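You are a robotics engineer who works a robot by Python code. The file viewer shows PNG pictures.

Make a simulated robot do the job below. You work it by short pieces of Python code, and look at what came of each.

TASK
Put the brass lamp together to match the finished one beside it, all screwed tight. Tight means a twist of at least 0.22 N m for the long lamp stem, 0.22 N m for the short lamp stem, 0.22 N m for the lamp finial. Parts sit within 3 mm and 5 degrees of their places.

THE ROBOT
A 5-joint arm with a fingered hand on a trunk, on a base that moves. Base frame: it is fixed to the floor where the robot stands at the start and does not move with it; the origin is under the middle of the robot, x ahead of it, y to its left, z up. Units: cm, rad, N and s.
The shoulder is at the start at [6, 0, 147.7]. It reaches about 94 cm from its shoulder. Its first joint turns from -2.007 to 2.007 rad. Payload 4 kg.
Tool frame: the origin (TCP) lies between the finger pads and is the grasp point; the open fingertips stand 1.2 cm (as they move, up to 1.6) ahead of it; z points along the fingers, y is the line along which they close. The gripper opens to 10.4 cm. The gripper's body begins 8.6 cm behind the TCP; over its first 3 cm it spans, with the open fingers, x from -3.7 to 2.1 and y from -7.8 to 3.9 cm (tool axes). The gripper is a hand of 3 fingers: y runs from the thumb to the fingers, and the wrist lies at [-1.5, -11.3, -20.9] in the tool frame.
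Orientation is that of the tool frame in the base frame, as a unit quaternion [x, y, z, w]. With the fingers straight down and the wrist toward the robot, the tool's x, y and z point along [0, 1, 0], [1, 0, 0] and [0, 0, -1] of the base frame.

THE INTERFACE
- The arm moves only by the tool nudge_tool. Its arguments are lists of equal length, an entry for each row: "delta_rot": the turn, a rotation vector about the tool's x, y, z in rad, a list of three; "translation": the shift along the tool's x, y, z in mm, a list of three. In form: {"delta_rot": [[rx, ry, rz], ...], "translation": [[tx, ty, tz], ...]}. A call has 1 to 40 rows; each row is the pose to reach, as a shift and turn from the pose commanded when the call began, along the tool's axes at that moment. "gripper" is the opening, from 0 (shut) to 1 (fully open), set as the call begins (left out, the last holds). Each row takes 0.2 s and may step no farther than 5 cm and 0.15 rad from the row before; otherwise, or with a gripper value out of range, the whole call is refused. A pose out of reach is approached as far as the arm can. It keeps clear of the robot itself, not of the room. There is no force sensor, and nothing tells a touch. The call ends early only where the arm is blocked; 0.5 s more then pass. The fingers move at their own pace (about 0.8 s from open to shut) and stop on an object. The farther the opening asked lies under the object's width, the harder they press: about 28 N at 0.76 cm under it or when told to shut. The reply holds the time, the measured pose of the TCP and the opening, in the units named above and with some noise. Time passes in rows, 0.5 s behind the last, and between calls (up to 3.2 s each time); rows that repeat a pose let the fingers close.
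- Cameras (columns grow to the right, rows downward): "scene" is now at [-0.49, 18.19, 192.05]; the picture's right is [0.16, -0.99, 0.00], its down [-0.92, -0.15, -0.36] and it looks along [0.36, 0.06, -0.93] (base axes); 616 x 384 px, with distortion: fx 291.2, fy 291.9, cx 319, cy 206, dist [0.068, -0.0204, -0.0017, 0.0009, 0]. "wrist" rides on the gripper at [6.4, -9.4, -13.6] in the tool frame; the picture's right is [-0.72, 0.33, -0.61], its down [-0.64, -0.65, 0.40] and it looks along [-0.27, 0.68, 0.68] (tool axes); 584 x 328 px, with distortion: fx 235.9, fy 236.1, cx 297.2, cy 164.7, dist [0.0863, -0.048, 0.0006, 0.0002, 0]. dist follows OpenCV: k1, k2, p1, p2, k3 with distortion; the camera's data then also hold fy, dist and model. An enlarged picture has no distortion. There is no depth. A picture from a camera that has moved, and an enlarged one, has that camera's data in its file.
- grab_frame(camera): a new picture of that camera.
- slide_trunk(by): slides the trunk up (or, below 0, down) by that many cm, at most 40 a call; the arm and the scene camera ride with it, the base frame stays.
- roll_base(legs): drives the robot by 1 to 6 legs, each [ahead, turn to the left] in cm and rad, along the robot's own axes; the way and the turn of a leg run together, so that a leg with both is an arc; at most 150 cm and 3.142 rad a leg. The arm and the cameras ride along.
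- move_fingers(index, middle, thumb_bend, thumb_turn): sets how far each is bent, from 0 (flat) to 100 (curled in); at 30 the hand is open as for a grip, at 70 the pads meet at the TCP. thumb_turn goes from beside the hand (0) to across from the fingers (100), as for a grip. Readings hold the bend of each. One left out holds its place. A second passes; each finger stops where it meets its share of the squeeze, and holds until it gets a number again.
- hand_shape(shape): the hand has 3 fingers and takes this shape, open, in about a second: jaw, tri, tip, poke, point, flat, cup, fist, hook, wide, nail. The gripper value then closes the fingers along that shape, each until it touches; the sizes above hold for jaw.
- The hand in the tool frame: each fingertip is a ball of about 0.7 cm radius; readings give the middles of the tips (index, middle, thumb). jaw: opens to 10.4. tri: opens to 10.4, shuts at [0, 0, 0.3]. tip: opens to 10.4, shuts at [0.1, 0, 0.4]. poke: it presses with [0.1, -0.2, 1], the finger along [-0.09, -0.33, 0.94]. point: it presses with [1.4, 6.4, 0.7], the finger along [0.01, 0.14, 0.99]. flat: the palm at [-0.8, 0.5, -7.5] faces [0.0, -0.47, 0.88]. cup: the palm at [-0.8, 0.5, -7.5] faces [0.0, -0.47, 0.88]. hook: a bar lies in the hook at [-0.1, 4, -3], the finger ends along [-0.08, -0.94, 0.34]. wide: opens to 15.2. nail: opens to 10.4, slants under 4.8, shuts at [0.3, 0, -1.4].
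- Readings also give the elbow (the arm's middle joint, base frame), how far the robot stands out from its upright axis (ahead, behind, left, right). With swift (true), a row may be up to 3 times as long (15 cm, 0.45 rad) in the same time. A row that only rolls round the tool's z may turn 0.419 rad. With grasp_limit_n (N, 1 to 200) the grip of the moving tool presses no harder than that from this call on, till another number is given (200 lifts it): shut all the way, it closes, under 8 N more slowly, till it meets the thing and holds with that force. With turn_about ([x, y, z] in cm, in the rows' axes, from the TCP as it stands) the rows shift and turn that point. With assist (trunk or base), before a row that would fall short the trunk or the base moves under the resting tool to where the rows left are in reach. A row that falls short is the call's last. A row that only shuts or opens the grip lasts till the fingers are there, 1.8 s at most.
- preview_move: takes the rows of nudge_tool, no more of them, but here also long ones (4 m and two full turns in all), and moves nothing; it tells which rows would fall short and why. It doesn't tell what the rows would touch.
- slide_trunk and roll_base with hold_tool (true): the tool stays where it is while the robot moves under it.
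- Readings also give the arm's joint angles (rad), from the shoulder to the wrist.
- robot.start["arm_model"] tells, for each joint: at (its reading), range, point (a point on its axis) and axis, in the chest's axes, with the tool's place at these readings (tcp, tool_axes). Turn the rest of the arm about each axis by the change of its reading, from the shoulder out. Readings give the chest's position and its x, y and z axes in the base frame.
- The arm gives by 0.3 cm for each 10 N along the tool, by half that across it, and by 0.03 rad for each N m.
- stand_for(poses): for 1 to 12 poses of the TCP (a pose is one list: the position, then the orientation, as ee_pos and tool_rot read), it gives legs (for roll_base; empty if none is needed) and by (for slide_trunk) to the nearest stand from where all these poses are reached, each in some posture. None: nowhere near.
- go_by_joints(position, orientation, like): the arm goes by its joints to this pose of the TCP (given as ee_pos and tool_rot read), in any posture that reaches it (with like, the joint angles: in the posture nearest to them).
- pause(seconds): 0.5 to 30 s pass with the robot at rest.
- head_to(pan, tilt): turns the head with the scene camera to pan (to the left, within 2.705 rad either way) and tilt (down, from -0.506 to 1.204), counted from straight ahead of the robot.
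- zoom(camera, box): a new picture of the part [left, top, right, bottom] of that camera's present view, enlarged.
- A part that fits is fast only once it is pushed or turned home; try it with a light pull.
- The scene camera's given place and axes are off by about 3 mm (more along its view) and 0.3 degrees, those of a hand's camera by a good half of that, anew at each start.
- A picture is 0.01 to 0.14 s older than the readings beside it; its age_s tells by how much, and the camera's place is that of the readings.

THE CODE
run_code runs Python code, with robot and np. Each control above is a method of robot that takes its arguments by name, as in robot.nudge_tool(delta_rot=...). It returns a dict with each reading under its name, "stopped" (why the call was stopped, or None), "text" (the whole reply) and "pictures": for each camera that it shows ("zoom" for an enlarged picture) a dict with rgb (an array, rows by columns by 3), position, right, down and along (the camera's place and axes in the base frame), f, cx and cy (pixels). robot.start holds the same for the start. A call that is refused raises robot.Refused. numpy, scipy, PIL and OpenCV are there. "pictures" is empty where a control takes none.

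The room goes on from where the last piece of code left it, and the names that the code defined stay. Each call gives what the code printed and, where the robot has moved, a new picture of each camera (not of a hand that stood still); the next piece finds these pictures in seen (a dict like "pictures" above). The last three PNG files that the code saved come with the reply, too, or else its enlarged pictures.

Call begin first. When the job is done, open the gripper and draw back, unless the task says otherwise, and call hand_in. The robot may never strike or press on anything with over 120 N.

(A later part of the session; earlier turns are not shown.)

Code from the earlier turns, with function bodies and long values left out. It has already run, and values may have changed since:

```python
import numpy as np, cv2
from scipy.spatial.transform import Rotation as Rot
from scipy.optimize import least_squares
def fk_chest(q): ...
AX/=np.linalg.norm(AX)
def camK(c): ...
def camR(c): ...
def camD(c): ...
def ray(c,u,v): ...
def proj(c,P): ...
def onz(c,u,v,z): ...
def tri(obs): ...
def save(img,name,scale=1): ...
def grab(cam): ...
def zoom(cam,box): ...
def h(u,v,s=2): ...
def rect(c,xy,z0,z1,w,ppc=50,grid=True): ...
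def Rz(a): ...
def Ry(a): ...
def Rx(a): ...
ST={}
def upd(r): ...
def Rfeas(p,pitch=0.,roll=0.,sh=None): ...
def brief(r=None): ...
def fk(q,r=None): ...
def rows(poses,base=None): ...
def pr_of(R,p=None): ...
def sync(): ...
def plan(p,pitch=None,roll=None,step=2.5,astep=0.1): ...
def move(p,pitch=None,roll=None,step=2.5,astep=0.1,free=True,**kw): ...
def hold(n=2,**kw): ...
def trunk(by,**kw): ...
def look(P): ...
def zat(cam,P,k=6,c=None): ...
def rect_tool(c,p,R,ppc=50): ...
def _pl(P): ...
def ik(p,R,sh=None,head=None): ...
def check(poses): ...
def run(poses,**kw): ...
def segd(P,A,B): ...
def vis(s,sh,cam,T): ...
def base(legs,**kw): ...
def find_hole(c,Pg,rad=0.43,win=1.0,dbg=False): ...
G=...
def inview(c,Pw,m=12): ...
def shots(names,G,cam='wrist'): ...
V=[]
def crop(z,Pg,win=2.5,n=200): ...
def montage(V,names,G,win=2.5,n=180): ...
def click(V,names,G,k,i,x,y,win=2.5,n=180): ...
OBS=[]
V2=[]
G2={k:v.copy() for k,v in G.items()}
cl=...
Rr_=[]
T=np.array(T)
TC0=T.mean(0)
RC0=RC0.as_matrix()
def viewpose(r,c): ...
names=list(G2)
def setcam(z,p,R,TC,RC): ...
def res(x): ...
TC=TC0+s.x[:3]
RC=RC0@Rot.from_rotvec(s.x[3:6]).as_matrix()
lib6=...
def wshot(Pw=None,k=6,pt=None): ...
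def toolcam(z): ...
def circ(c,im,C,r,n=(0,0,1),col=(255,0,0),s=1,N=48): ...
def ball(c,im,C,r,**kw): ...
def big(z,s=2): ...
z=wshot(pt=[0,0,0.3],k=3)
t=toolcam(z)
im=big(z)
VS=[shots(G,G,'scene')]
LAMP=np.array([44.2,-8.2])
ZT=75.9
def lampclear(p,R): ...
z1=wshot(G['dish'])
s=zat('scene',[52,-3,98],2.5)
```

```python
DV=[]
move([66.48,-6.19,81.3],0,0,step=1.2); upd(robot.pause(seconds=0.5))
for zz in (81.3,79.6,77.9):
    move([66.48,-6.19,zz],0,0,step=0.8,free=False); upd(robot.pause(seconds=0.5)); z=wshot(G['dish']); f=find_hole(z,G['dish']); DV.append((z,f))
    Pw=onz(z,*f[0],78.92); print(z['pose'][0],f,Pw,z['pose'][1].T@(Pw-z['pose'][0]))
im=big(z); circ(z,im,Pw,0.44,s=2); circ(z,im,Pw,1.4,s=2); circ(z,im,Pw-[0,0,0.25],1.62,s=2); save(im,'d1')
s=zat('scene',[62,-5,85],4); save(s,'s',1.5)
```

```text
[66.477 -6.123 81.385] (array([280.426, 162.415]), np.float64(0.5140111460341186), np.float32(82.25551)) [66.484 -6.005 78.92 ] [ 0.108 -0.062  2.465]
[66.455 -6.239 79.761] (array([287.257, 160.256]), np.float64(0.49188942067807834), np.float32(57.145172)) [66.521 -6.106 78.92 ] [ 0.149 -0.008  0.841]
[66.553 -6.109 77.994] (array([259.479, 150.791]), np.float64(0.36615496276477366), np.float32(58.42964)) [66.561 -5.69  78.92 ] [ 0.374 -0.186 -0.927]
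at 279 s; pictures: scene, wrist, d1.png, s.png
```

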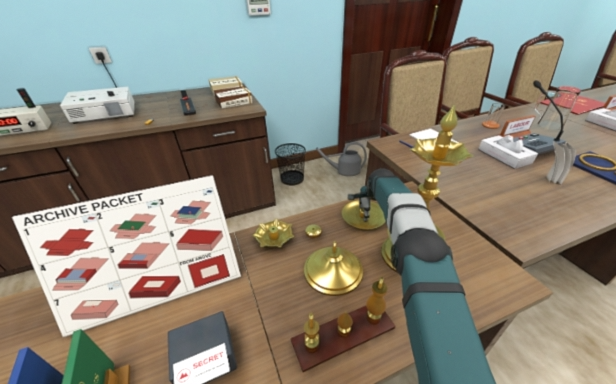

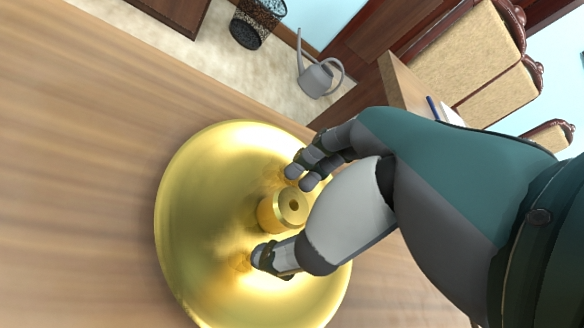

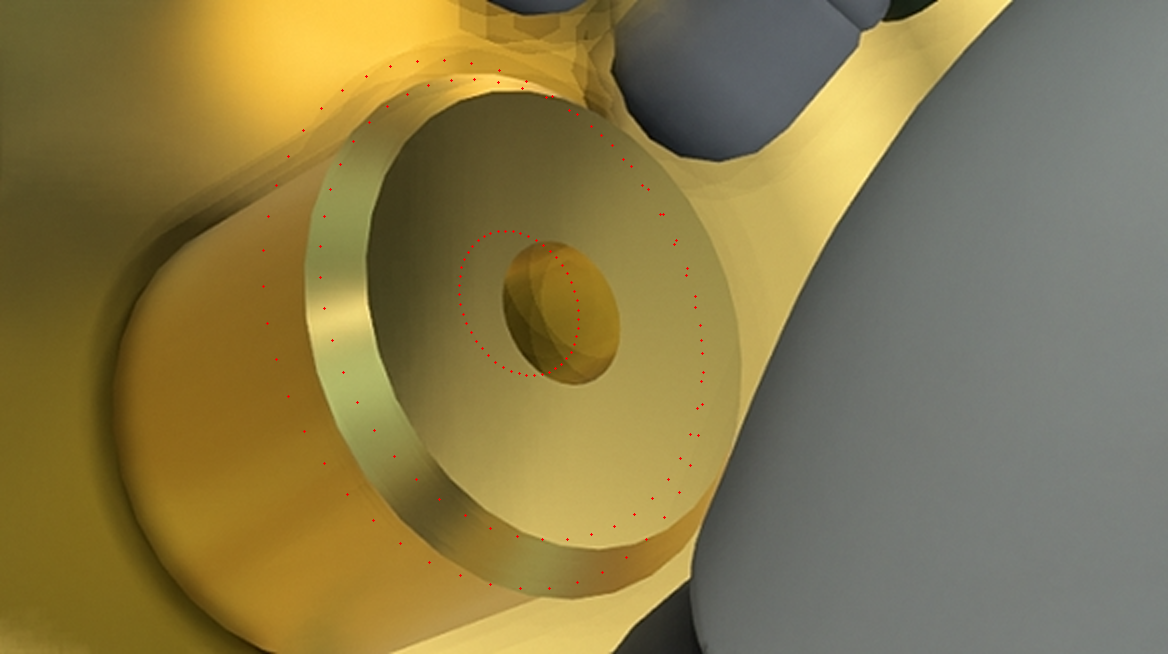

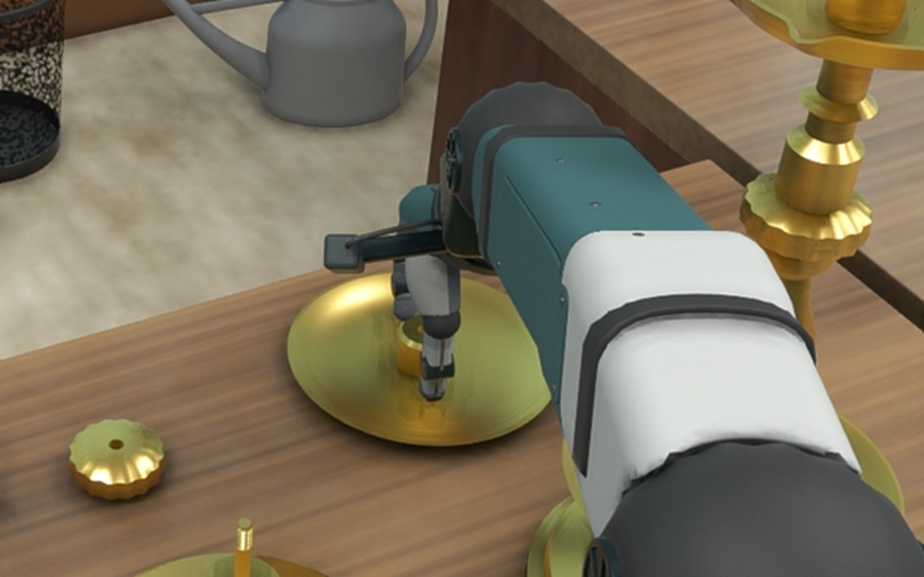

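```python
lib7=r'''
from scipy.ndimage import map_coordinates, gaussian_filter
def basis(n):
    n=n/np.linalg.norm(n); a=np.cross(n,[0.31,0.9,0.1]); a/=np.linalg.norm(a); return n,a,np.cross(n,a)
def edge_pts(c,C,n,r,w,N=72,arc=None):
    img=gaussian_filter(c['rgb'].astype(float),(0.8,0.8,0)); n,a,b=basis(np.array(n,float))
    t=np.linspace(0,2*np.pi,N,endpoint=False); dirs=np.cos(t)[:,None]*a+np.sin(t)[:,None]*b
    if arc is not None:
        to=c['position']-C; to-=n*(to@n); to/=np.linalg.norm(to); k=dirs@to; keep=(k>=arc[0])&(k<=arc[1]); dirs=dirs[keep]
    uv=proj(c,C+r*dirs); tg=proj(c,C+r*(dirs+1e-3*np.cross(n,dirs)))-uv; nr=np.c_[tg[:,1],-tg[:,0]]; nr/=np.linalg.norm(nr,axis=1)[:,None]
    s=np.arange(-w,w+0.01,0.25); X=uv[:,None,:]+s[None,:,None]*nr[:,None,:]; H,W=img.shape[:2]
    val=np.stack([map_coordinates(img[...,k],[X[...,1],X[...,0]],order=1,mode='nearest') for k in range(3)],-1)
    g=np.linalg.norm(val[:,4:]-val[:,:-4],axis=-1); ss=s[2:-2]; j=np.argmax(g*np.exp(-0.5*(ss/(w*0.9))**2),1)
    gm=g[np.arange(len(j)),j]; ok=(gm>5)&(uv[:,0]>3)&(uv[:,0]<W-3)&(uv[:,1]>3)&(uv[:,1]<H-3)&(j>0)&(j<len(ss)-1)
    return (uv+ss[j][:,None]*nr)[ok]
def circ_res(c,E,C,n,r):
    K=np.linalg.inv(camK(c)); D=np.c_[E,np.ones(len(E))]@K.T@camR(c); o=c['position']; n=n/np.linalg.norm(n)
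    Q=o+D*(((C-o)@n)/(D@n))[:,None]; d=Q-C; d/=np.linalg.norm(d,axis=1)[:,None]
    uv=proj(c,C+r*d).reshape(-1,2); tg=proj(c,C+r*(d+1e-3*np.cross(n,d))).reshape(-1,2)-uv; nr=np.c_[tg[:,1],-tg[:,0]]; nr/=np.linalg.norm(nr,axis=1)[:,None]
    return ((E-uv)*nr).sum(1)
def fitc(cams,C,n,rings,free='xy',ws=(14,8,4,2.5),sc=0.6):
    """rings: (radius, offset along n[, arc]); free: of x,y,z (centre), t (tilt), r (radii)"""
    cams=cams if isinstance(cams,list) else [cams]
    C=np.array(C,float); n=np.array(n,float); rs=np.array([g[0] for g in rings],float)
    for w in ws:
        Es=[[edge_pts(c,C+n*g[1],n,rs[i],w,arc=g[2] if len(g)>2 else None) for i,g in enumerate(rings)] for c in cams]
        n0,a,b=basis(n)
        def un(x):
            x=list(x); Cc=C.copy(); nn=n0.copy(); rr=rs.copy()
            for i,k in enumerate('xyz'):
                if k in free: Cc[i]+=x.pop(0)
            if 't' in free: nn=nn+a*x.pop(0)+b*x.pop(0); nn/=np.linalg.norm(nn)
            if 'r' in free: rr=rr+np.array(x)
            return Cc,nn,rr
        def f(x):
            Cc,nn,rr=un(x); return np.concatenate([circ_res(c,E[i],Cc+nn*g[1],nn,rr[i]) for c,E in zip(cams,Es) for i,g in enumerate(rings) if len(E[i])>1])
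        k=sum(q in free for q in 'xyz')+2*('t' in free)+len(rings)*('r' in free)
        s=least_squares(f,np.zeros(k),loss='cauchy',f_scale=max(sc,w/6),diff_step=None,x_scale=0.1); C,n,rs=un(s.x)
    return dict(C=C,n=n,r=rs,inl=float(np.mean(np.abs(s.fun)<0.8)),N=len(s.fun),rings=[(rs[i],g[1]) for i,g in enumerate(rings)])
def drawfit(c,F,s=2,im=None,col=(255,0,0)):
    im=big(c,s) if im is None else im
    for r,o in F['rings']: circ(c,im,F['C']+F['n']*o,r,F['n'],s=s,col=col)
    return im
'''
open('lib7.py','w').write(lib7); exec(lib7)
for z,f in DV:
    F=fitc(z,[66.5,-6.08,78.92],[0,0,1],[(0.44,0),(1.38,0)],'xyr'); print(F,z['pose'][1].T@(F['C']-z['pose'][0]))
p,R=ST['cmd']; move(p+R@[0.1,0,0],0,0,free=False)
r=hold(8,gripper=0,grasp_limit_n=20); brief()
z=wshot(pt=[0,0,-1]); t=toolcam(z); F2=fitc(t,[0,0,-0.97],[0,0,-1],[(F['r'][0],0),(F['r'][1],0)],'xy'); print(F2); save(drawfit(t,F2),'d1')
```

```text
{'C': array([66.487, -6.014, 78.92 ]), 'n': array([0., 0., 1.]), 'r': array([0.439, 1.401]), 'inl': 0.9788732394366197, 'N': 142, 'rings': [(np.float64(0.43882627148828734), 0), (np.float64(1.4006531585655704), 0)]} [ 0.101 -0.055  2.465]
{'C': array([66.525, -6.123, 78.92 ]), 'n': array([0., 0., 1.]), 'r': array([0.442, 1.411]), 'inl': 0.9929577464788732, 'N': 142, 'rings': [(np.float64(0.4424349070935343), 0), (np.float64(1.4109587074141032), 0)]} [0.136 0.004 0.841]
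{'C': array([66.551, -6.005, 78.92 ]), 'n': array([0., 0., 1.]), 'r': array([0.44 , 1.404]), 'inl': 0.9928571428571429, 'N': 140, 'rings': [(np.float64(0.440325629217178), 0), (np.float64(1.4035182956777705), 0)]} [ 0.091 -0.047 -0.926]
t 282.3 p [66.56, -6.18, 78.03] q [-0.047, 1.227, 0.0, 0.663, 0.0, 0.602, 0.002] open 1.99 tips [[0.91, 1.58, 0.4], [-0.92, 1.65, 0.38], [-0.05, -1.97, 0.19]] chest [-9.56, 32.95, 98.67]
{'C': array([-0.033, -0.065, -0.97 ]), 'n': array([ 0.,  0., -1.]), 'r': array([0.44 , 1.404]), 'inl': 0.9834710743801653, 'N': 121, 'rings': [(np.float64(0.440325629217178), 0), (np.float64(1.4035182956777705), 0)]}
at 282 s; pictures: scene, wrist, d1.png
```

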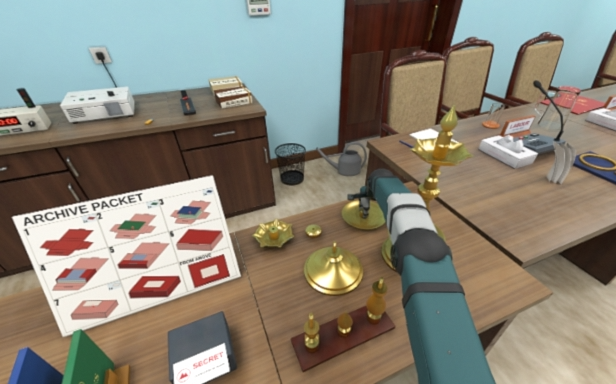

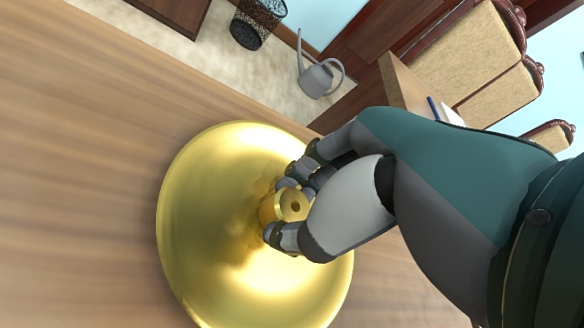

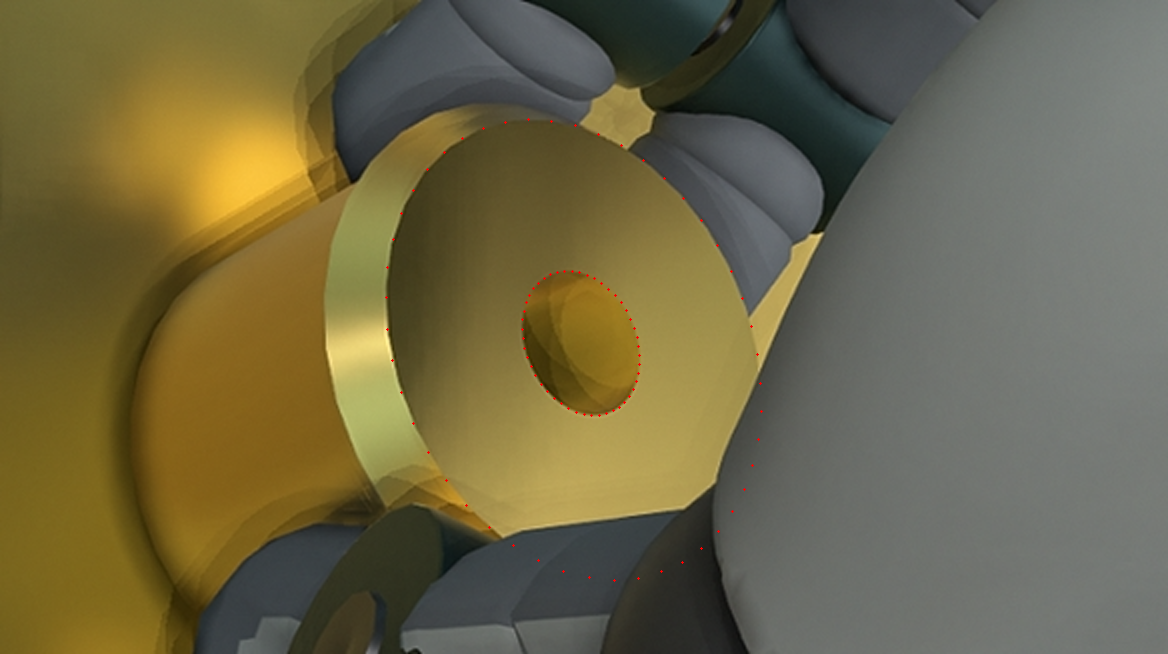

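```python
def wzoom(box):
    c=wshot(); z=setcam(zoom('wrist',box),*c['pose'],TC,RC); z['pose']=c['pose']; return z
RIMBOX=[60,100,466,328]
t0=toolcam(wzoom(RIMBOX)); Fr=fitc(t0,[-0.03,-0.06,0.75],[0,0,-1],[(8.25,0)],'zr',ws=(8,4,2.5,2)); print(Fr)
p,R=ST['cmd']; move(p+[0,0,1.6],0,0,step=0.5,free=False); upd(robot.pause(seconds=0.5)); brief()
t1=toolcam(wzoom(RIMBOX)); Fr1=fitc(t1,Fr['C'],[0,0,-1],Fr['rings'],'t',ws=(8,4,2.5,2)); print(Fr1)
t=toolcam(wshot(pt=[0,0,-1])); F2=fitc(t,[0,0,-0.97],[0,0,-1],[(0.44,0),(1.404,0)],'xyz'); print(F2)
save(drawfit(t1,Fr1),'d1')
```

```text
{'C': array([-0.03 , -0.06 ,  0.864]), 'n': array([ 0.,  0., -1.]), 'r': array([8.25]), 'inl': 0.9487179487179487, 'N': 39, 'rings': [(np.float64(8.249794040518239), 0)]}
t 284.0 p [66.55, -5.97, 79.61] q [-0.047, 1.208, 0.0, 0.653, 0.0, 0.635, 0.002] open 1.8 tips [[0.83, 1.48, 0.37], [-0.92, 1.65, 0.38], [-0.16, -1.97, 0.28]] chest [-9.52, 32.94, 98.67]
{'C': array([-0.03 , -0.06 ,  0.864]), 'n': array([ 0.009,  0.049, -0.999]), 'r': array([8.25]), 'inl': 0.84375, 'N': 32, 'rings': [(np.float64(8.249794040518239), 0)]}
{'C': array([-0.075, -0.004, -0.844]), 'n': array([ 0.,  0., -1.]), 'r': array([0.44 , 1.404]), 'inl': 0.967479674796748, 'N': 123, 'rings': [(np.float64(0.44), 0), (np.float64(1.404), 0)]}
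at 284 s; pictures: scene, wrist, d1.png
```

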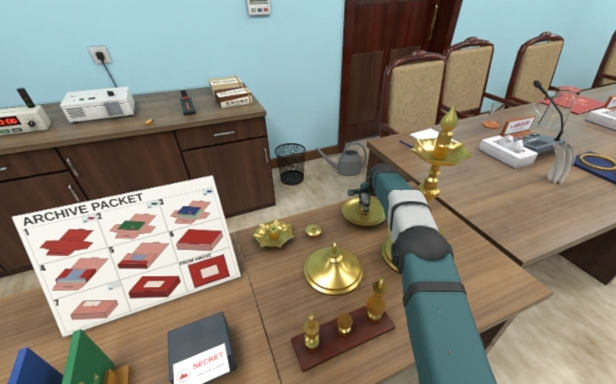

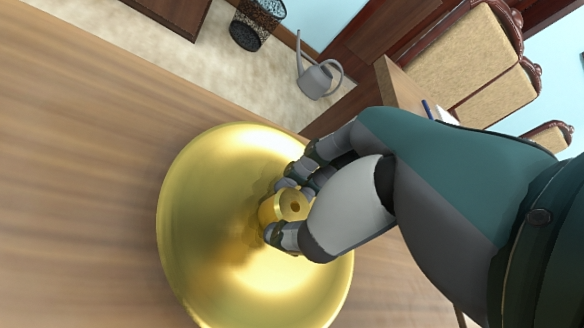

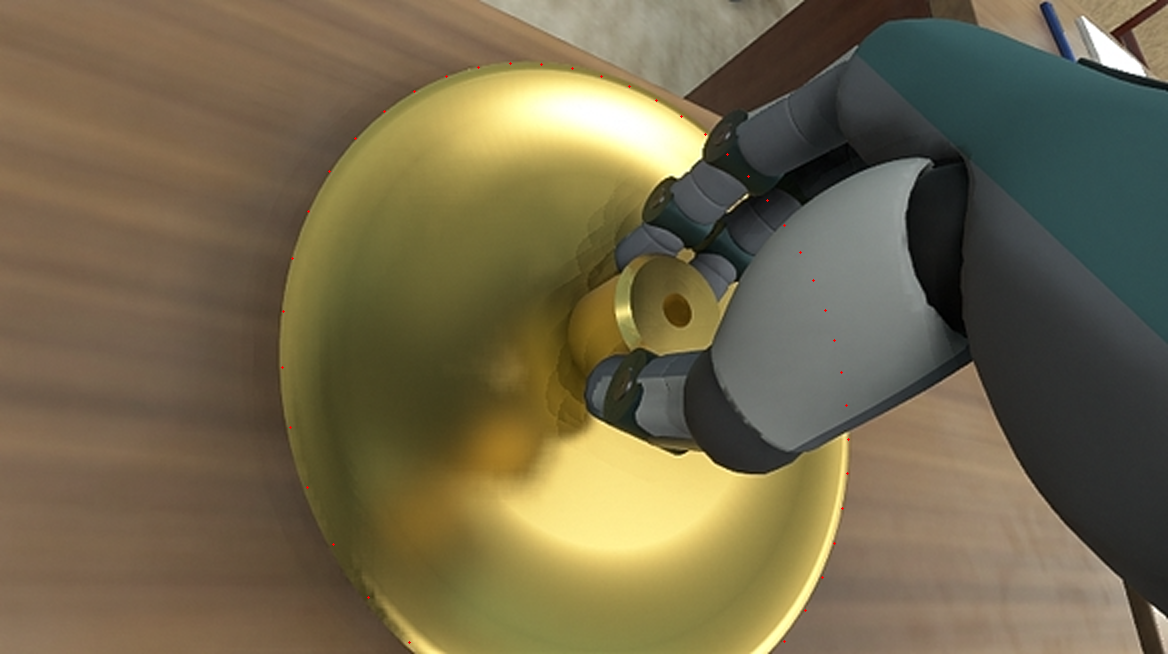

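```python
for p in ([65.5,-1,82],[63,4,87],[60,9,93],[50.15,16.45,93.5]):
    p=np.array(p,float); print(lampclear(p,Rfeas(p)))
for p in ([65.5,-1,82],[63,4,87],[60,9,93.5]):
    move(p,0,0,step=1.2,free=False)
upd(robot.pause(seconds=0.5))
za=wshot(G['stud']-[0,0,10],k=1.6); 
move([50.15,16.45,93.5],0,0,step=1.2,free=False); upd(robot.pause(seconds=0.5)); brief()
zb=wshot(G['stud']-[0,0,10],k=1.6); save(np.vstack([big(za,1.5),big(zb,1.5)]),'d1')
s=zat('scene',G['stud'],4); save(s,'s',1.5)
```

```text
5.6
6.0
8.5
14.0
t 293.4 p [50.24, 16.52, 93.6] q [-0.267, 0.272, 0.0, 1.859, 0.0, 0.367, 0.003] open 1.8 tips [[0.98, 1.53, 0.39], [-0.99, 1.54, 0.37], [0.01, -1.99, 0.38]] chest [-9.53, 32.96, 98.54]
at 293 s; pictures: scene, wrist, d1.png, s.png
```

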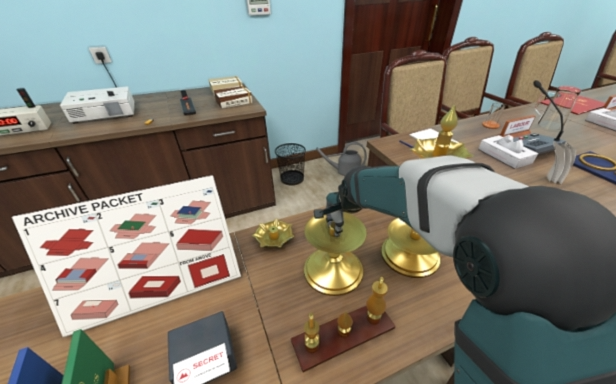

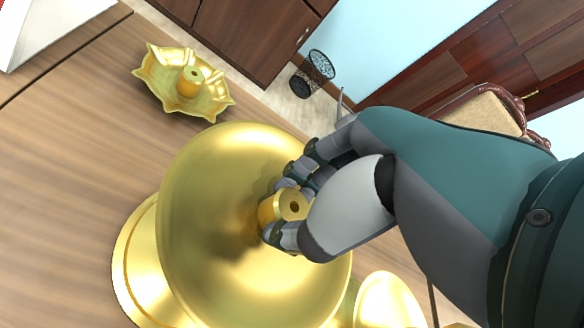

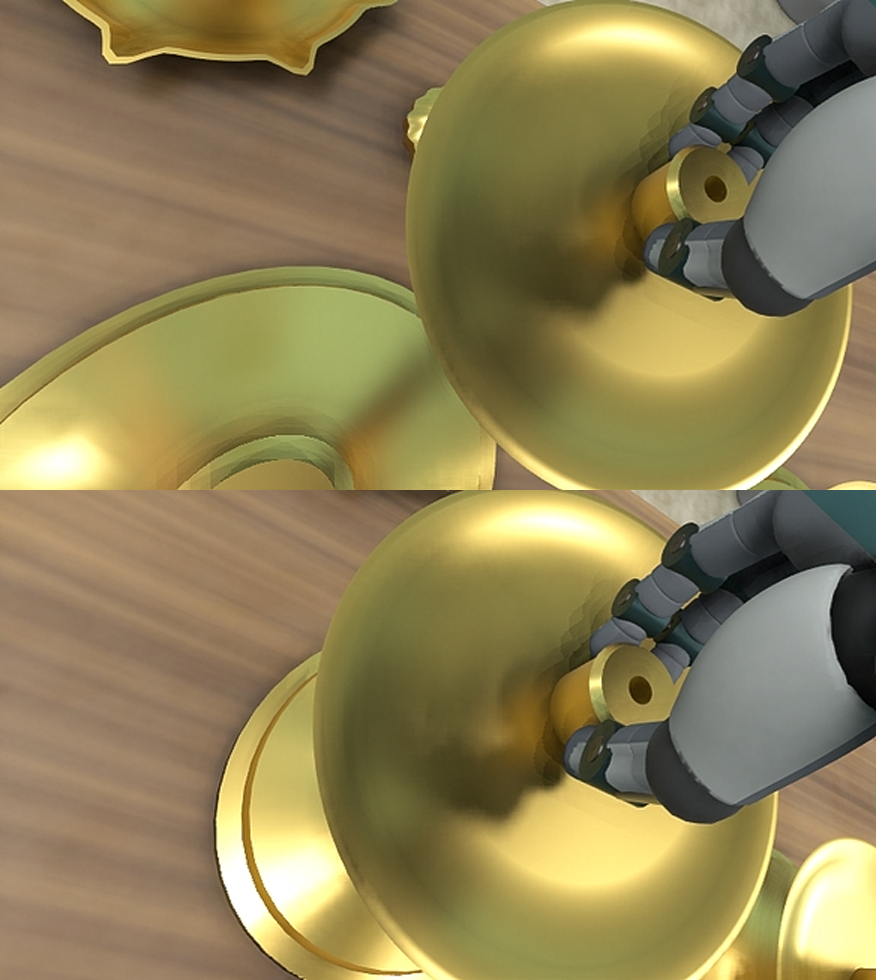

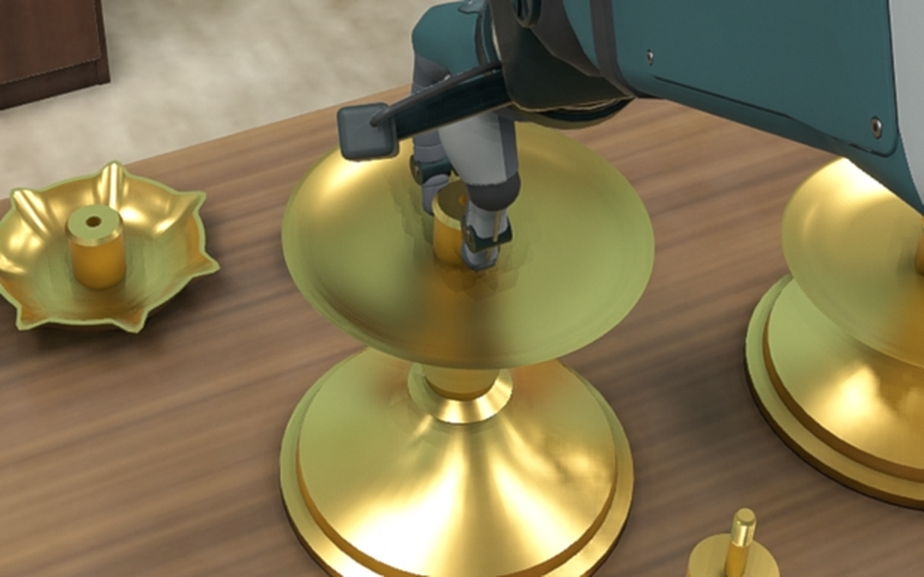

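```python
lib8=r'''
def meas_pose():
    c=grab('wrist'); p,R,p3=viewpose(ST['r'],c); return (2*p+(p3-np.array([-0.08,0.03,0.16])))/3,R
'''
open('lib8.py','w').write(lib8); exec(lib8)
DR=[(0.44,0),(1.404,0),(8.25,-1.83)]
def fit_dish(F0,ws=(8,4,2.5,2)):
    t=toolcam(wshot(pt=[0,0,-1])); t1=toolcam(wzoom(RIMBOX))
    F=dict(F0)
    for it in range(2):
        Fa=fitc(t,F['C'],F['n'],DR[:2],'xyz',ws=ws)
        Fb=fitc(t1,Fa['C'],F['n'],DR[2:],'t',ws=ws)
        F=dict(C=Fa['C'],n=Fb['n'],rings=DR,inl=(round(Fa['inl'],2),round(Fb['inl'],2)))
    return F,t,t1
FD,t,t1=fit_dish(dict(C=F2['C'],n=Fr1['n'])); print(FD)
nw=ST['R']@FD['n']; print('axis in world',nw,'pitch needed',np.arcsin(FD['n'][1]))
pit=float(np.arcsin(FD['n'][1])); bt=FD['C']-3.0*FD['n']; print(bt)
def aim(T,pt,pitch,roll=0.):
    p=np.array(T,float)
    for i in range(4): R=Rfeas(p,pitch,roll); p=np.array(T)-R@pt
    return p
tgt=G['stud']+[0,0,0.6]; p=aim(tgt,bt,pit)
move(p+[0,0,1],pit,0,step=0.6); move(p,pit,0,step=0.5,free=False); upd(robot.pause(seconds=0.5))
FD,t,t1=fit_dish(FD); pm,Rm=meas_pose(); bt=FD['C']-3.0*FD['n']; print(FD['C'],FD['n'],FD['inl'],'axis',Rm@FD['n'],'bottom-stud',pm+Rm@bt-G['stud'],'meas-cmd',pm-ST['cmd'][0])
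save(drawfit(t1,FD),'d1')
```

```text
{'C': array([-0.079,  0.003, -0.76 ]), 'n': array([-0.011,  0.024, -1.   ]), 'rings': [(0.44, 0), (1.404, 0), (8.25, -1.83)], 'inl': (0.85, 0.93)}
axis in world [ 0.021 -0.018  1.   ] pitch needed 0.023876987521754527
[-0.047 -0.068  2.239]
[ 0.065 -0.221 -1.054] [-0.015  0.038 -0.999] (0.89, 0.79) axis [ 0.008 -0.017  1.   ] bottom-stud [-0.237  0.173  0.818] meas-cmd [-0.018 -0.048 -0.071]
at 296 s; pictures: scene, wrist, d1.png
```

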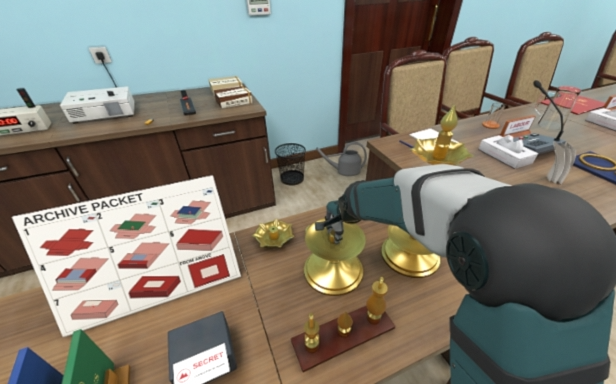

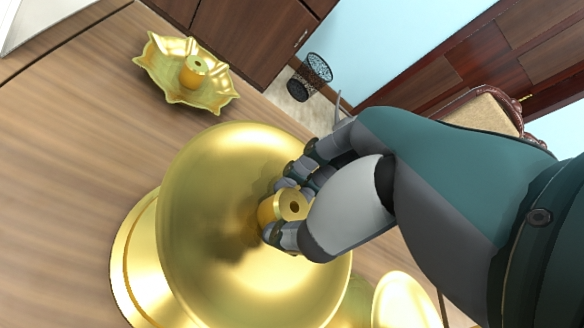

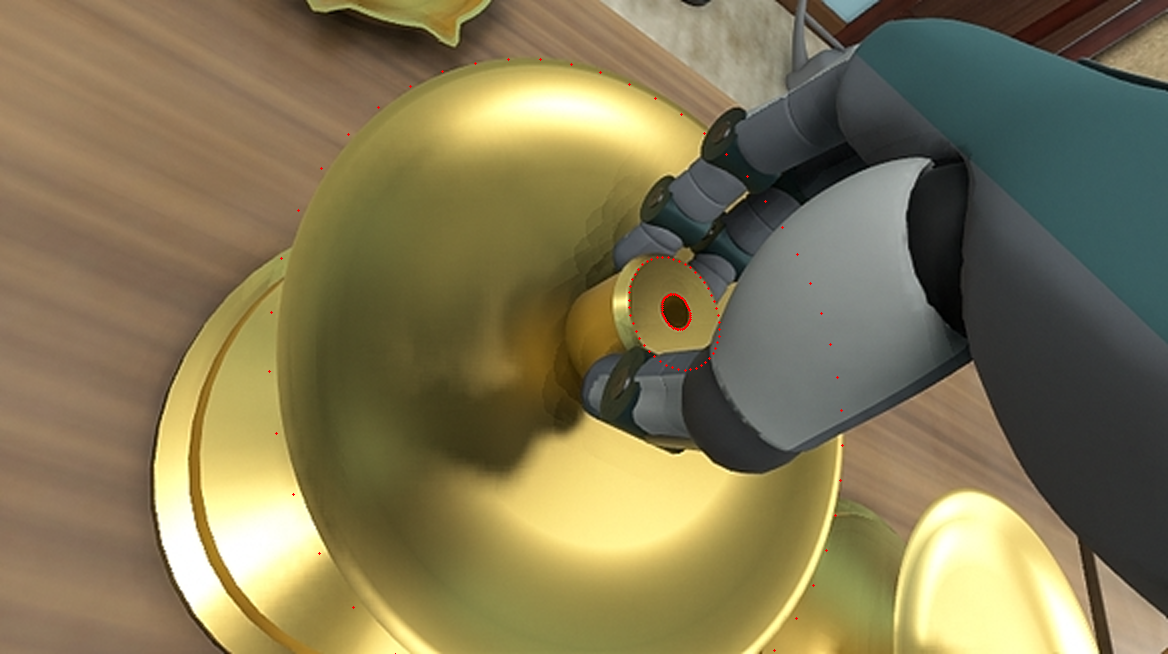

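```python
lib9=r'''
def fitm(items,C,n,free='xyzt',ws=(8,4,2.5,2),sc=0.5,N=144,prior=None):
    """items: (cam, radius, offset[, arc]); one shared centre and axis"""
    C=np.array(C,float); n=np.array(n,float); n/=np.linalg.norm(n)
    for w in ws:
        Es=[edge_pts(g[0],C+n*g[2],n,g[1],w,N=N,arc=g[3] if len(g)>3 else None) for g in items]
        n0,a,b=basis(n)
        def un(x):
            x=list(x); Cc=C.copy(); nn=n0.copy()
            for i,k in enumerate('xyz'):
                if k in free: Cc[i]+=x.pop(0)
            if 't' in free: nn=nn+a*x.pop(0)*0.2+b*x.pop(0)*0.2; nn/=np.linalg.norm(nn)
            return Cc,nn
        def parts(x):
            Cc,nn=un(x); return [circ_res(g[0],E,Cc+nn*g[2],nn,g[1]) if len(E)>1 else np.zeros(0) for g,E in zip(items,Es)]
        def f(x):
            r=np.concatenate(parts(x))
            if prior is not None: r=np.r_[r,np.tile(prior(*un(x)),25)/5]
            return r
        k=sum(q in free for q in 'xyz')+2*('t' in free)
        s=least_squares(f,np.zeros(k),loss='cauchy',f_scale=max(sc,w/6),x_scale=0.1); ps=parts(s.x); C,n=un(s.x)
    return dict(C=C,n=n,inl=[int((np.abs(p)<0.7).sum()) for p in ps],rings=[(g[1],g[2]) for g in items])
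def pf(F): print('C',F['C'],'n',F['n'],'inl',F['inl'])
'''
open('lib9.py','w').write(lib9); exec(lib9)
def fit_dish(F0,t=None,t1=None):
    t=t or toolcam(wshot(pt=[0,0,-1])); t1=t1 or toolcam(wzoom(RIMBOX))
    return fitm([(t,0.44,0),(t,1.404,0),(t1,8.25,-1.83)],F0['C'],F0['n']),t,t1
for C0 in ([-0.03,-0.06,-0.85],[0.06,-0.2,-1.05],[-0.08,0,-0.76]):
    FD,t,t1=fit_dish(dict(C=C0,n=[0,0.03,-1]),t,t1); pf(FD)
FD,t,t1=fit_dish(FD); pf(FD)
pm,Rm=meas_pose(); bt=FD['C']-3.0*FD['n']; print('axis',Rm@FD['n'],'bottom-stud',pm+Rm@bt-G['stud'])
save(np.vstack([drawfit(t1,FD),drawfit(t,FD)]),'d1')
```

```text
C [-0.023 -0.087 -0.872] n [-0.015 -0.    -1.   ] inl [144, 83, 79]
C [-0.024 -0.086 -0.871] n [-0.015 -0.    -1.   ] inl [144, 82, 79]
C [-0.024 -0.087 -0.872] n [-0.015 -0.    -1.   ] inl [144, 82, 79]
C [-0.024 -0.086 -0.871] n [-0.015  0.    -1.   ] inl [144, 82, 79]
axis [-0.029 -0.007  1.   ] bottom-stud [-0.016  0.019  0.638]
at 296 s; pictures: d1.png
```

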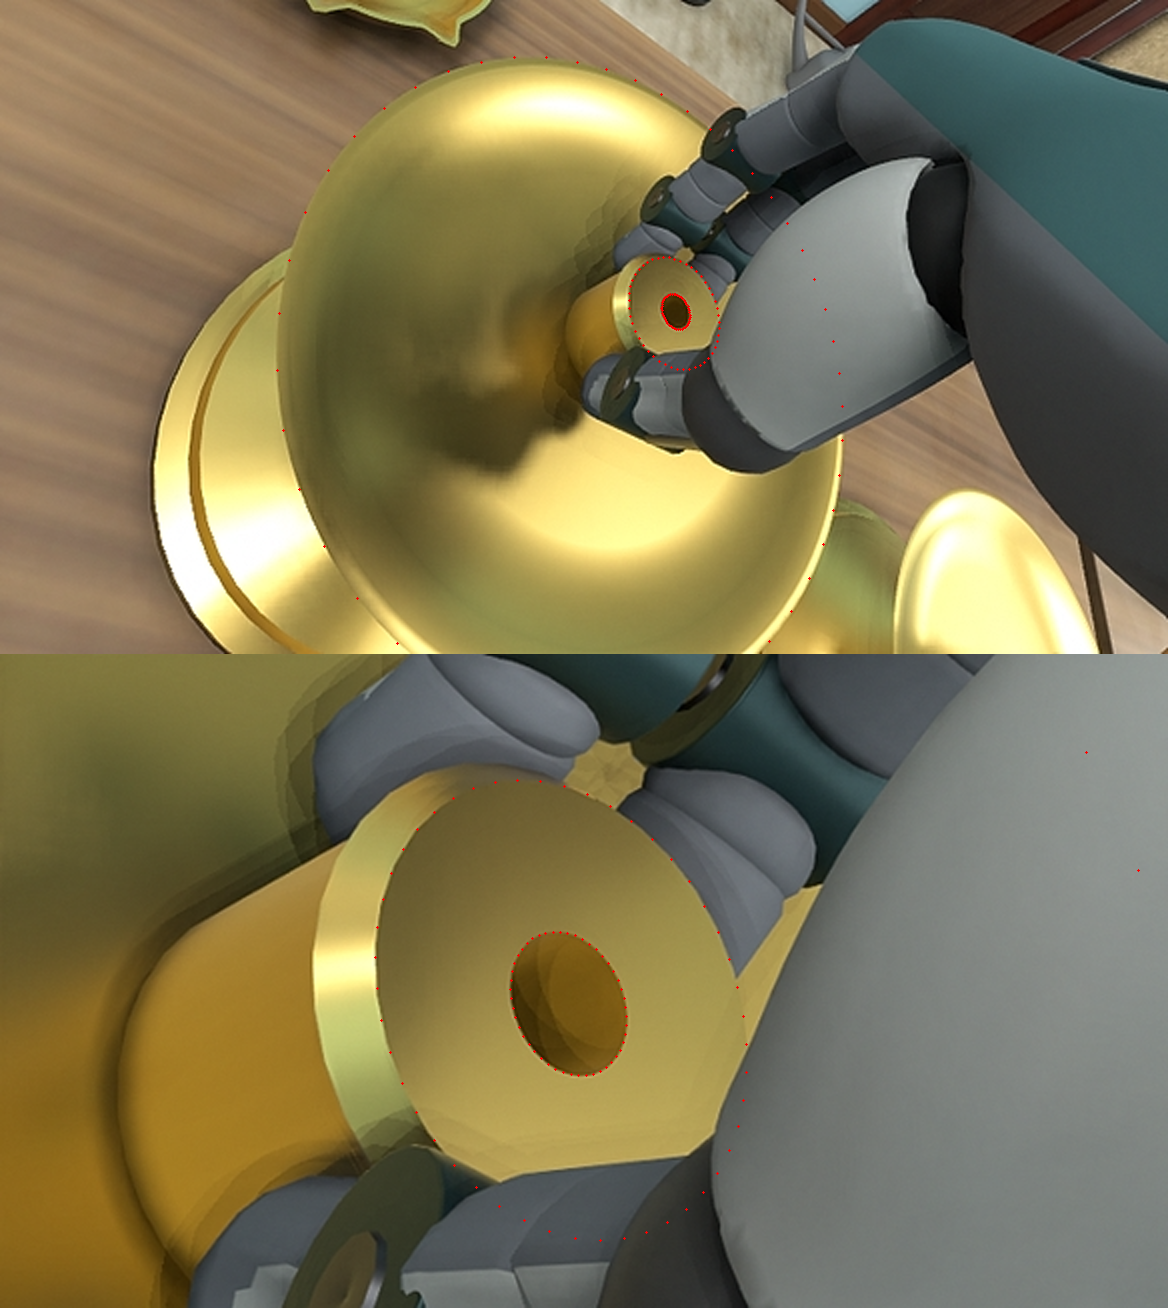

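```python
OFF=np.array([-0.02,-0.04,-0.05])
for dz in (0.4,0.1,-0.15,-0.4,-0.7):
    p=aim(G['stud']+[0,0,dz],bt,0.0)-OFF*[1,1,0]
    move(p,0,0,step=0.25,free=False); upd(robot.pause(seconds=0.5))
    F,t,t1=fit_dish(FD); pm,Rm=meas_pose(); b=F['C']-3.0*F['n']
    print(dz,'C',F['C'],'n',F['n'],'bottom-stud',pm+Rm@b-G['stud'],'meas-cmd',pm-ST['cmd'][0])
    if F['C'][2]<FD['C'][2]-0.12 or np.linalg.norm(F['n']-FD['n'])>0.05: print('touch'); break
```

```text
0.4 C [-0.025 -0.085 -0.869] n [-0.016 -0.    -1.   ] bottom-stud [-0.071 -0.045  0.374] meas-cmd [-0.099 -0.083 -0.024]
0.1 C [-0.006 -0.066 -0.869] n [-0.006  0.004 -1.   ] bottom-stud [-0.006 -0.067  0.201] meas-cmd [-0.038 -0.095  0.103]
-0.15 C [-0.032 -0.054 -0.869] n [-0.017  0.006 -1.   ] bottom-stud [-0.114 -0.051 -0.1  ] meas-cmd [-0.154 -0.082  0.051]
-0.4 C [-0.028 -0.054 -0.865] n [-0.012  0.006 -1.   ] bottom-stud [-0.039 -0.06  -0.283] meas-cmd [-0.079 -0.082  0.123]
-0.7 C [-0.026 -0.053 -0.863] n [-0.006  0.005 -1.   ] bottom-stud [-0.042 -0.048 -0.67 ] meas-cmd [-0.078 -0.055  0.038]
at 302 s; pictures: scene, wrist, 459_zoom.png, 464_zoom.png, 466_zoom.png
```

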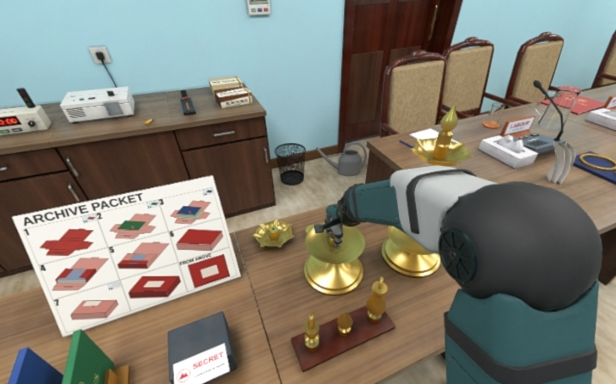

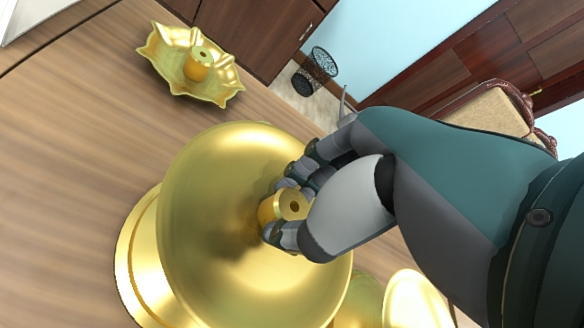

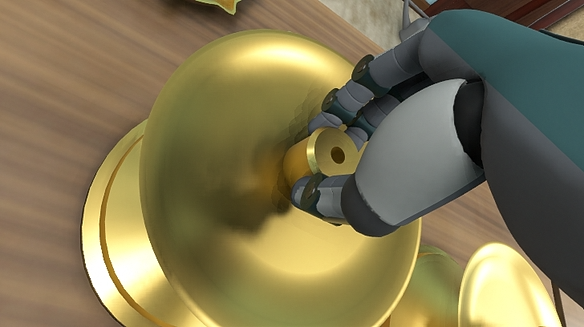

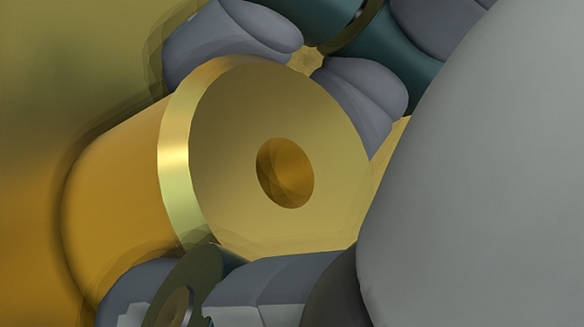

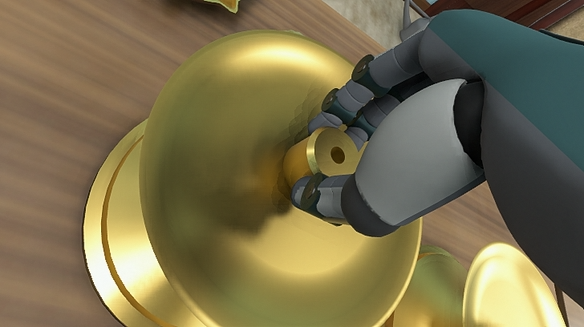

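```python
for dz in (-1.3,-2.0,-2.8,-3.5,-3.9,-4.15,-4.35):
    p=aim(G['stud']+[0,0,dz],bt,0.0)+[0.06,0.07,0]
    move(p,0,0,step=0.3,free=False); upd(robot.pause(seconds=0.5))
    F,t,t1=fit_dish(FD); pm,Rm=meas_pose(); b=F['C']-3.0*F['n']
    print(dz,'C',F['C'],'n',F['n'],'bottom-stud',pm+Rm@b-G['stud'],'meas-cmd',pm-ST['cmd'][0])
    if F['C'][2]<FD['C'][2]-0.08 or np.linalg.norm(F['n']-FD['n'])>0.05: print('touch'); break
save(t,'d1')
```

```text
-1.3 C [-0.073 -0.064 -0.847] n [-0.01  -0.001 -1.   ] bottom-stud [ 0.01  -0.091 -1.295] meas-cmd [-0.066 -0.092  0.029]
-2.0 C [-0.047 -0.021 -0.84 ] n [ 0.011  0.016 -1.   ] bottom-stud [ 0.029 -0.062 -1.986] meas-cmd [-0.03  -0.03   0.045]
-2.8 C [-0.045 -0.025 -0.819] n [ 0.01   0.009 -1.   ] bottom-stud [-0.031 -0.051 -2.731] meas-cmd [-0.105 -0.021  0.121]
-3.5 C [-0.045 -0.024 -0.813] n [ 0.007  0.009 -1.   ] bottom-stud [-0.018 -0.082 -3.593] meas-cmd [-0.098 -0.059 -0.035]
-3.9 C [-0.031  0.004 -0.826] n [ 0.01   0.023 -1.   ] bottom-stud [ 0.03  -0.101 -3.964] meas-cmd [-0.035 -0.083 -0.02 ]
-4.15 C [-0.033 -0.006 -0.826] n [ 0.01   0.022 -1.   ] bottom-stud [ 0.027 -0.052 -4.174] meas-cmd [-0.029 -0.036  0.02 ]
-4.35 C [-0.075 -0.085 -0.86 ] n [-0.003  0.002 -1.   ] bottom-stud [ 0.001 -0.122 -4.216] meas-cmd [-0.043 -0.107  0.145]
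at 312 s; pictures: scene, wrist, d1.png
```

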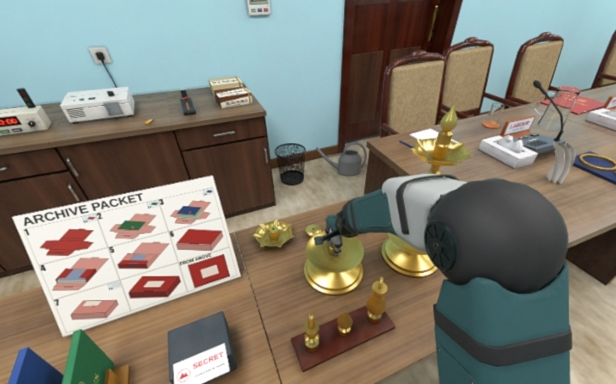

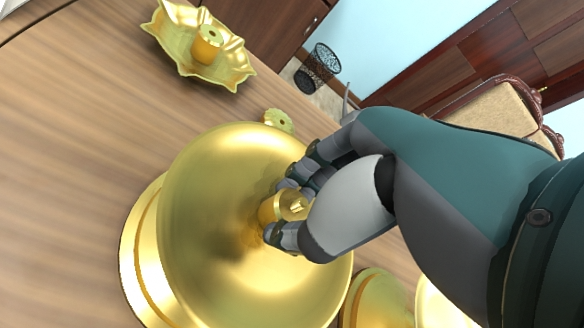

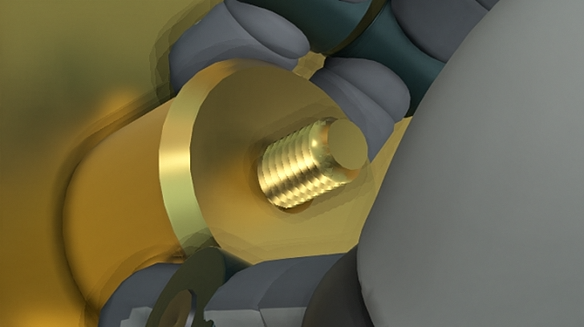

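```python
hold(5,gripper=0.5)
p=ST['cmd'][0]; SV=[]
for d,pi in (([0,0,3.5],0),([0,0,7],0),([1,-1,8],-0.35),([0,1,10],-0.55)):
    move(p+d,pi,0,step=1.2,free=False); upd(robot.pause(seconds=0.5)); z=wshot(G['stud']); SV.append(z)
    F=fitm([(z,1.404,0)],G['stud']-[0,0,1.2],[0,0,1],'xy'); F_=fitm([(z,0.28,0)],G['stud'],[0,0,1],'xy',ws=(6,4,2.5)); print(F['C'],F['inl'],F_['C'],F_['inl'])
F=fitm([(z,1.404,0) for z in SV],G['stud']-[0,0,1.2],[0,0,1],'xyz'); pf(F)
F_=fitm([(z,0.28,0) for z in SV],G['stud'],[0,0,1],'xyz',ws=(6,4,2.5)); pf(F_)
save(np.vstack([np.hstack([drawfit(z,F_,1,drawfit(z,F,1)) for z in SV[i:i+2]]) for i in (0,2)]),'d1')
```

```text
[50.113 16.371 86.934] [127] [50.142 16.441 88.134] [60]
[50.214 16.464 86.934] [122] [50.205 16.519 88.134] [66]
[50.14  16.344 86.934] [138] [50.135 16.41  88.134] [63]
[50.185 16.402 86.934] [142] [50.18  16.464 88.134] [68]
C [50.146 16.328 86.854] n [0. 0. 1.] inl [128, 11, 139, 23]
C [50.174 16.414 88.075] n [0. 0. 1.] inl [60, 18, 41, 43]
at 321 s; pictures: scene, wrist, d1.png
```

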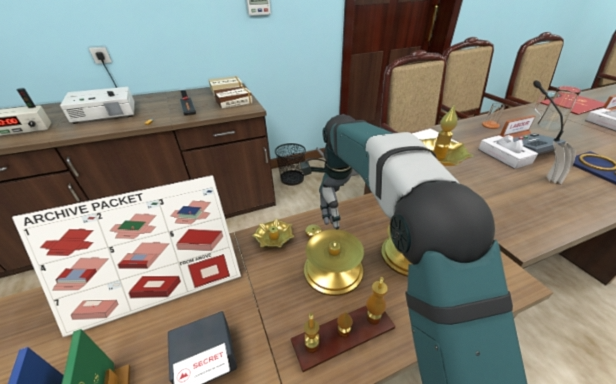

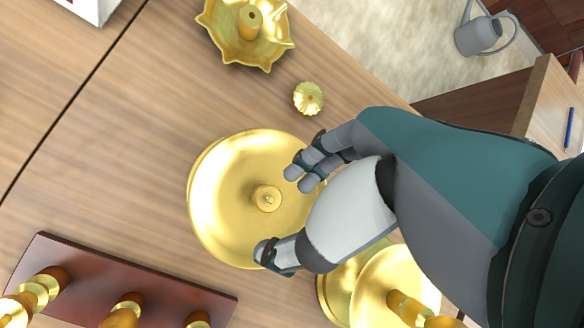

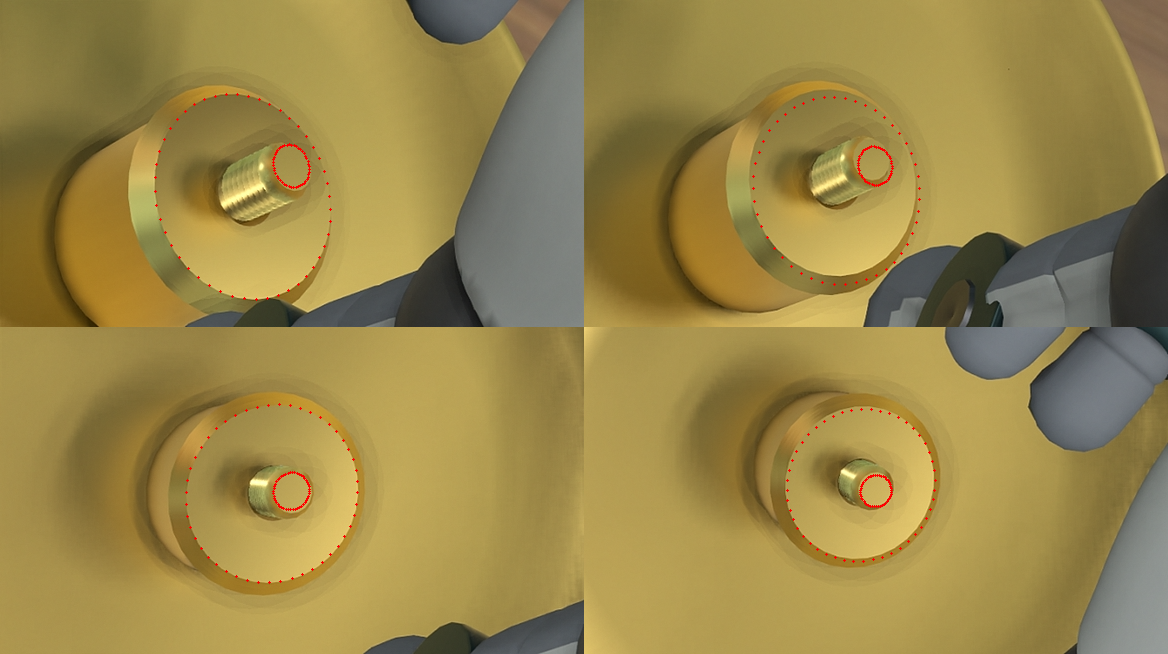

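```python
G['stud']=np.array([50.165,16.45,88.13])
move([46,17,101],0,0); trunk(12,hold_tool=True); brief()
G['long']=np.array([31.38,15.5,90.3]); LV=[]
for p,pi,ro in (([34,14,101],-0.5,0),([30,14,100],0,0),([33,19,101],-0.5,1.0),([31.4,15.5,97],0,0)):
    move(p,pi,ro,step=2); upd(robot.pause(seconds=0.5)); z=wshot(G['long']+[0,0,0.5],k=5); LV.append(z)
    F=fitc(z,G['long'],[0,0,1],[(1.7,0)],'xyr'); print(F['C'],F['r'],F['inl']); z['F']=F
save(np.vstack([np.hstack([drawfit(z,z['F'],1) for z in LV[i:i+2]]) for i in (0,2)]),'d1')
look([45,16,90])
```

```text
t 324.7 p [46.0, 16.96, 101.11] q [-0.257, 0.237, 0.0, 2.049, 0.0, 0.213, 0.002] open 5.23 tips [[0.79, 3.37, 0.57], [-0.79, 3.3, 0.43], [0.03, -3.44, 0.32]] chest [-9.5, 32.89, 110.4]
[31.45  15.709 90.3  ] [1.695] 1.0
[31.359 15.743 90.3  ] [1.689] 1.0
[31.494 15.67  90.3  ] [1.691] 0.9565217391304348
[31.405 15.712 90.3  ] [1.688] 0.9571428571428572
at 338 s; pictures: scene, wrist, d1.png
```

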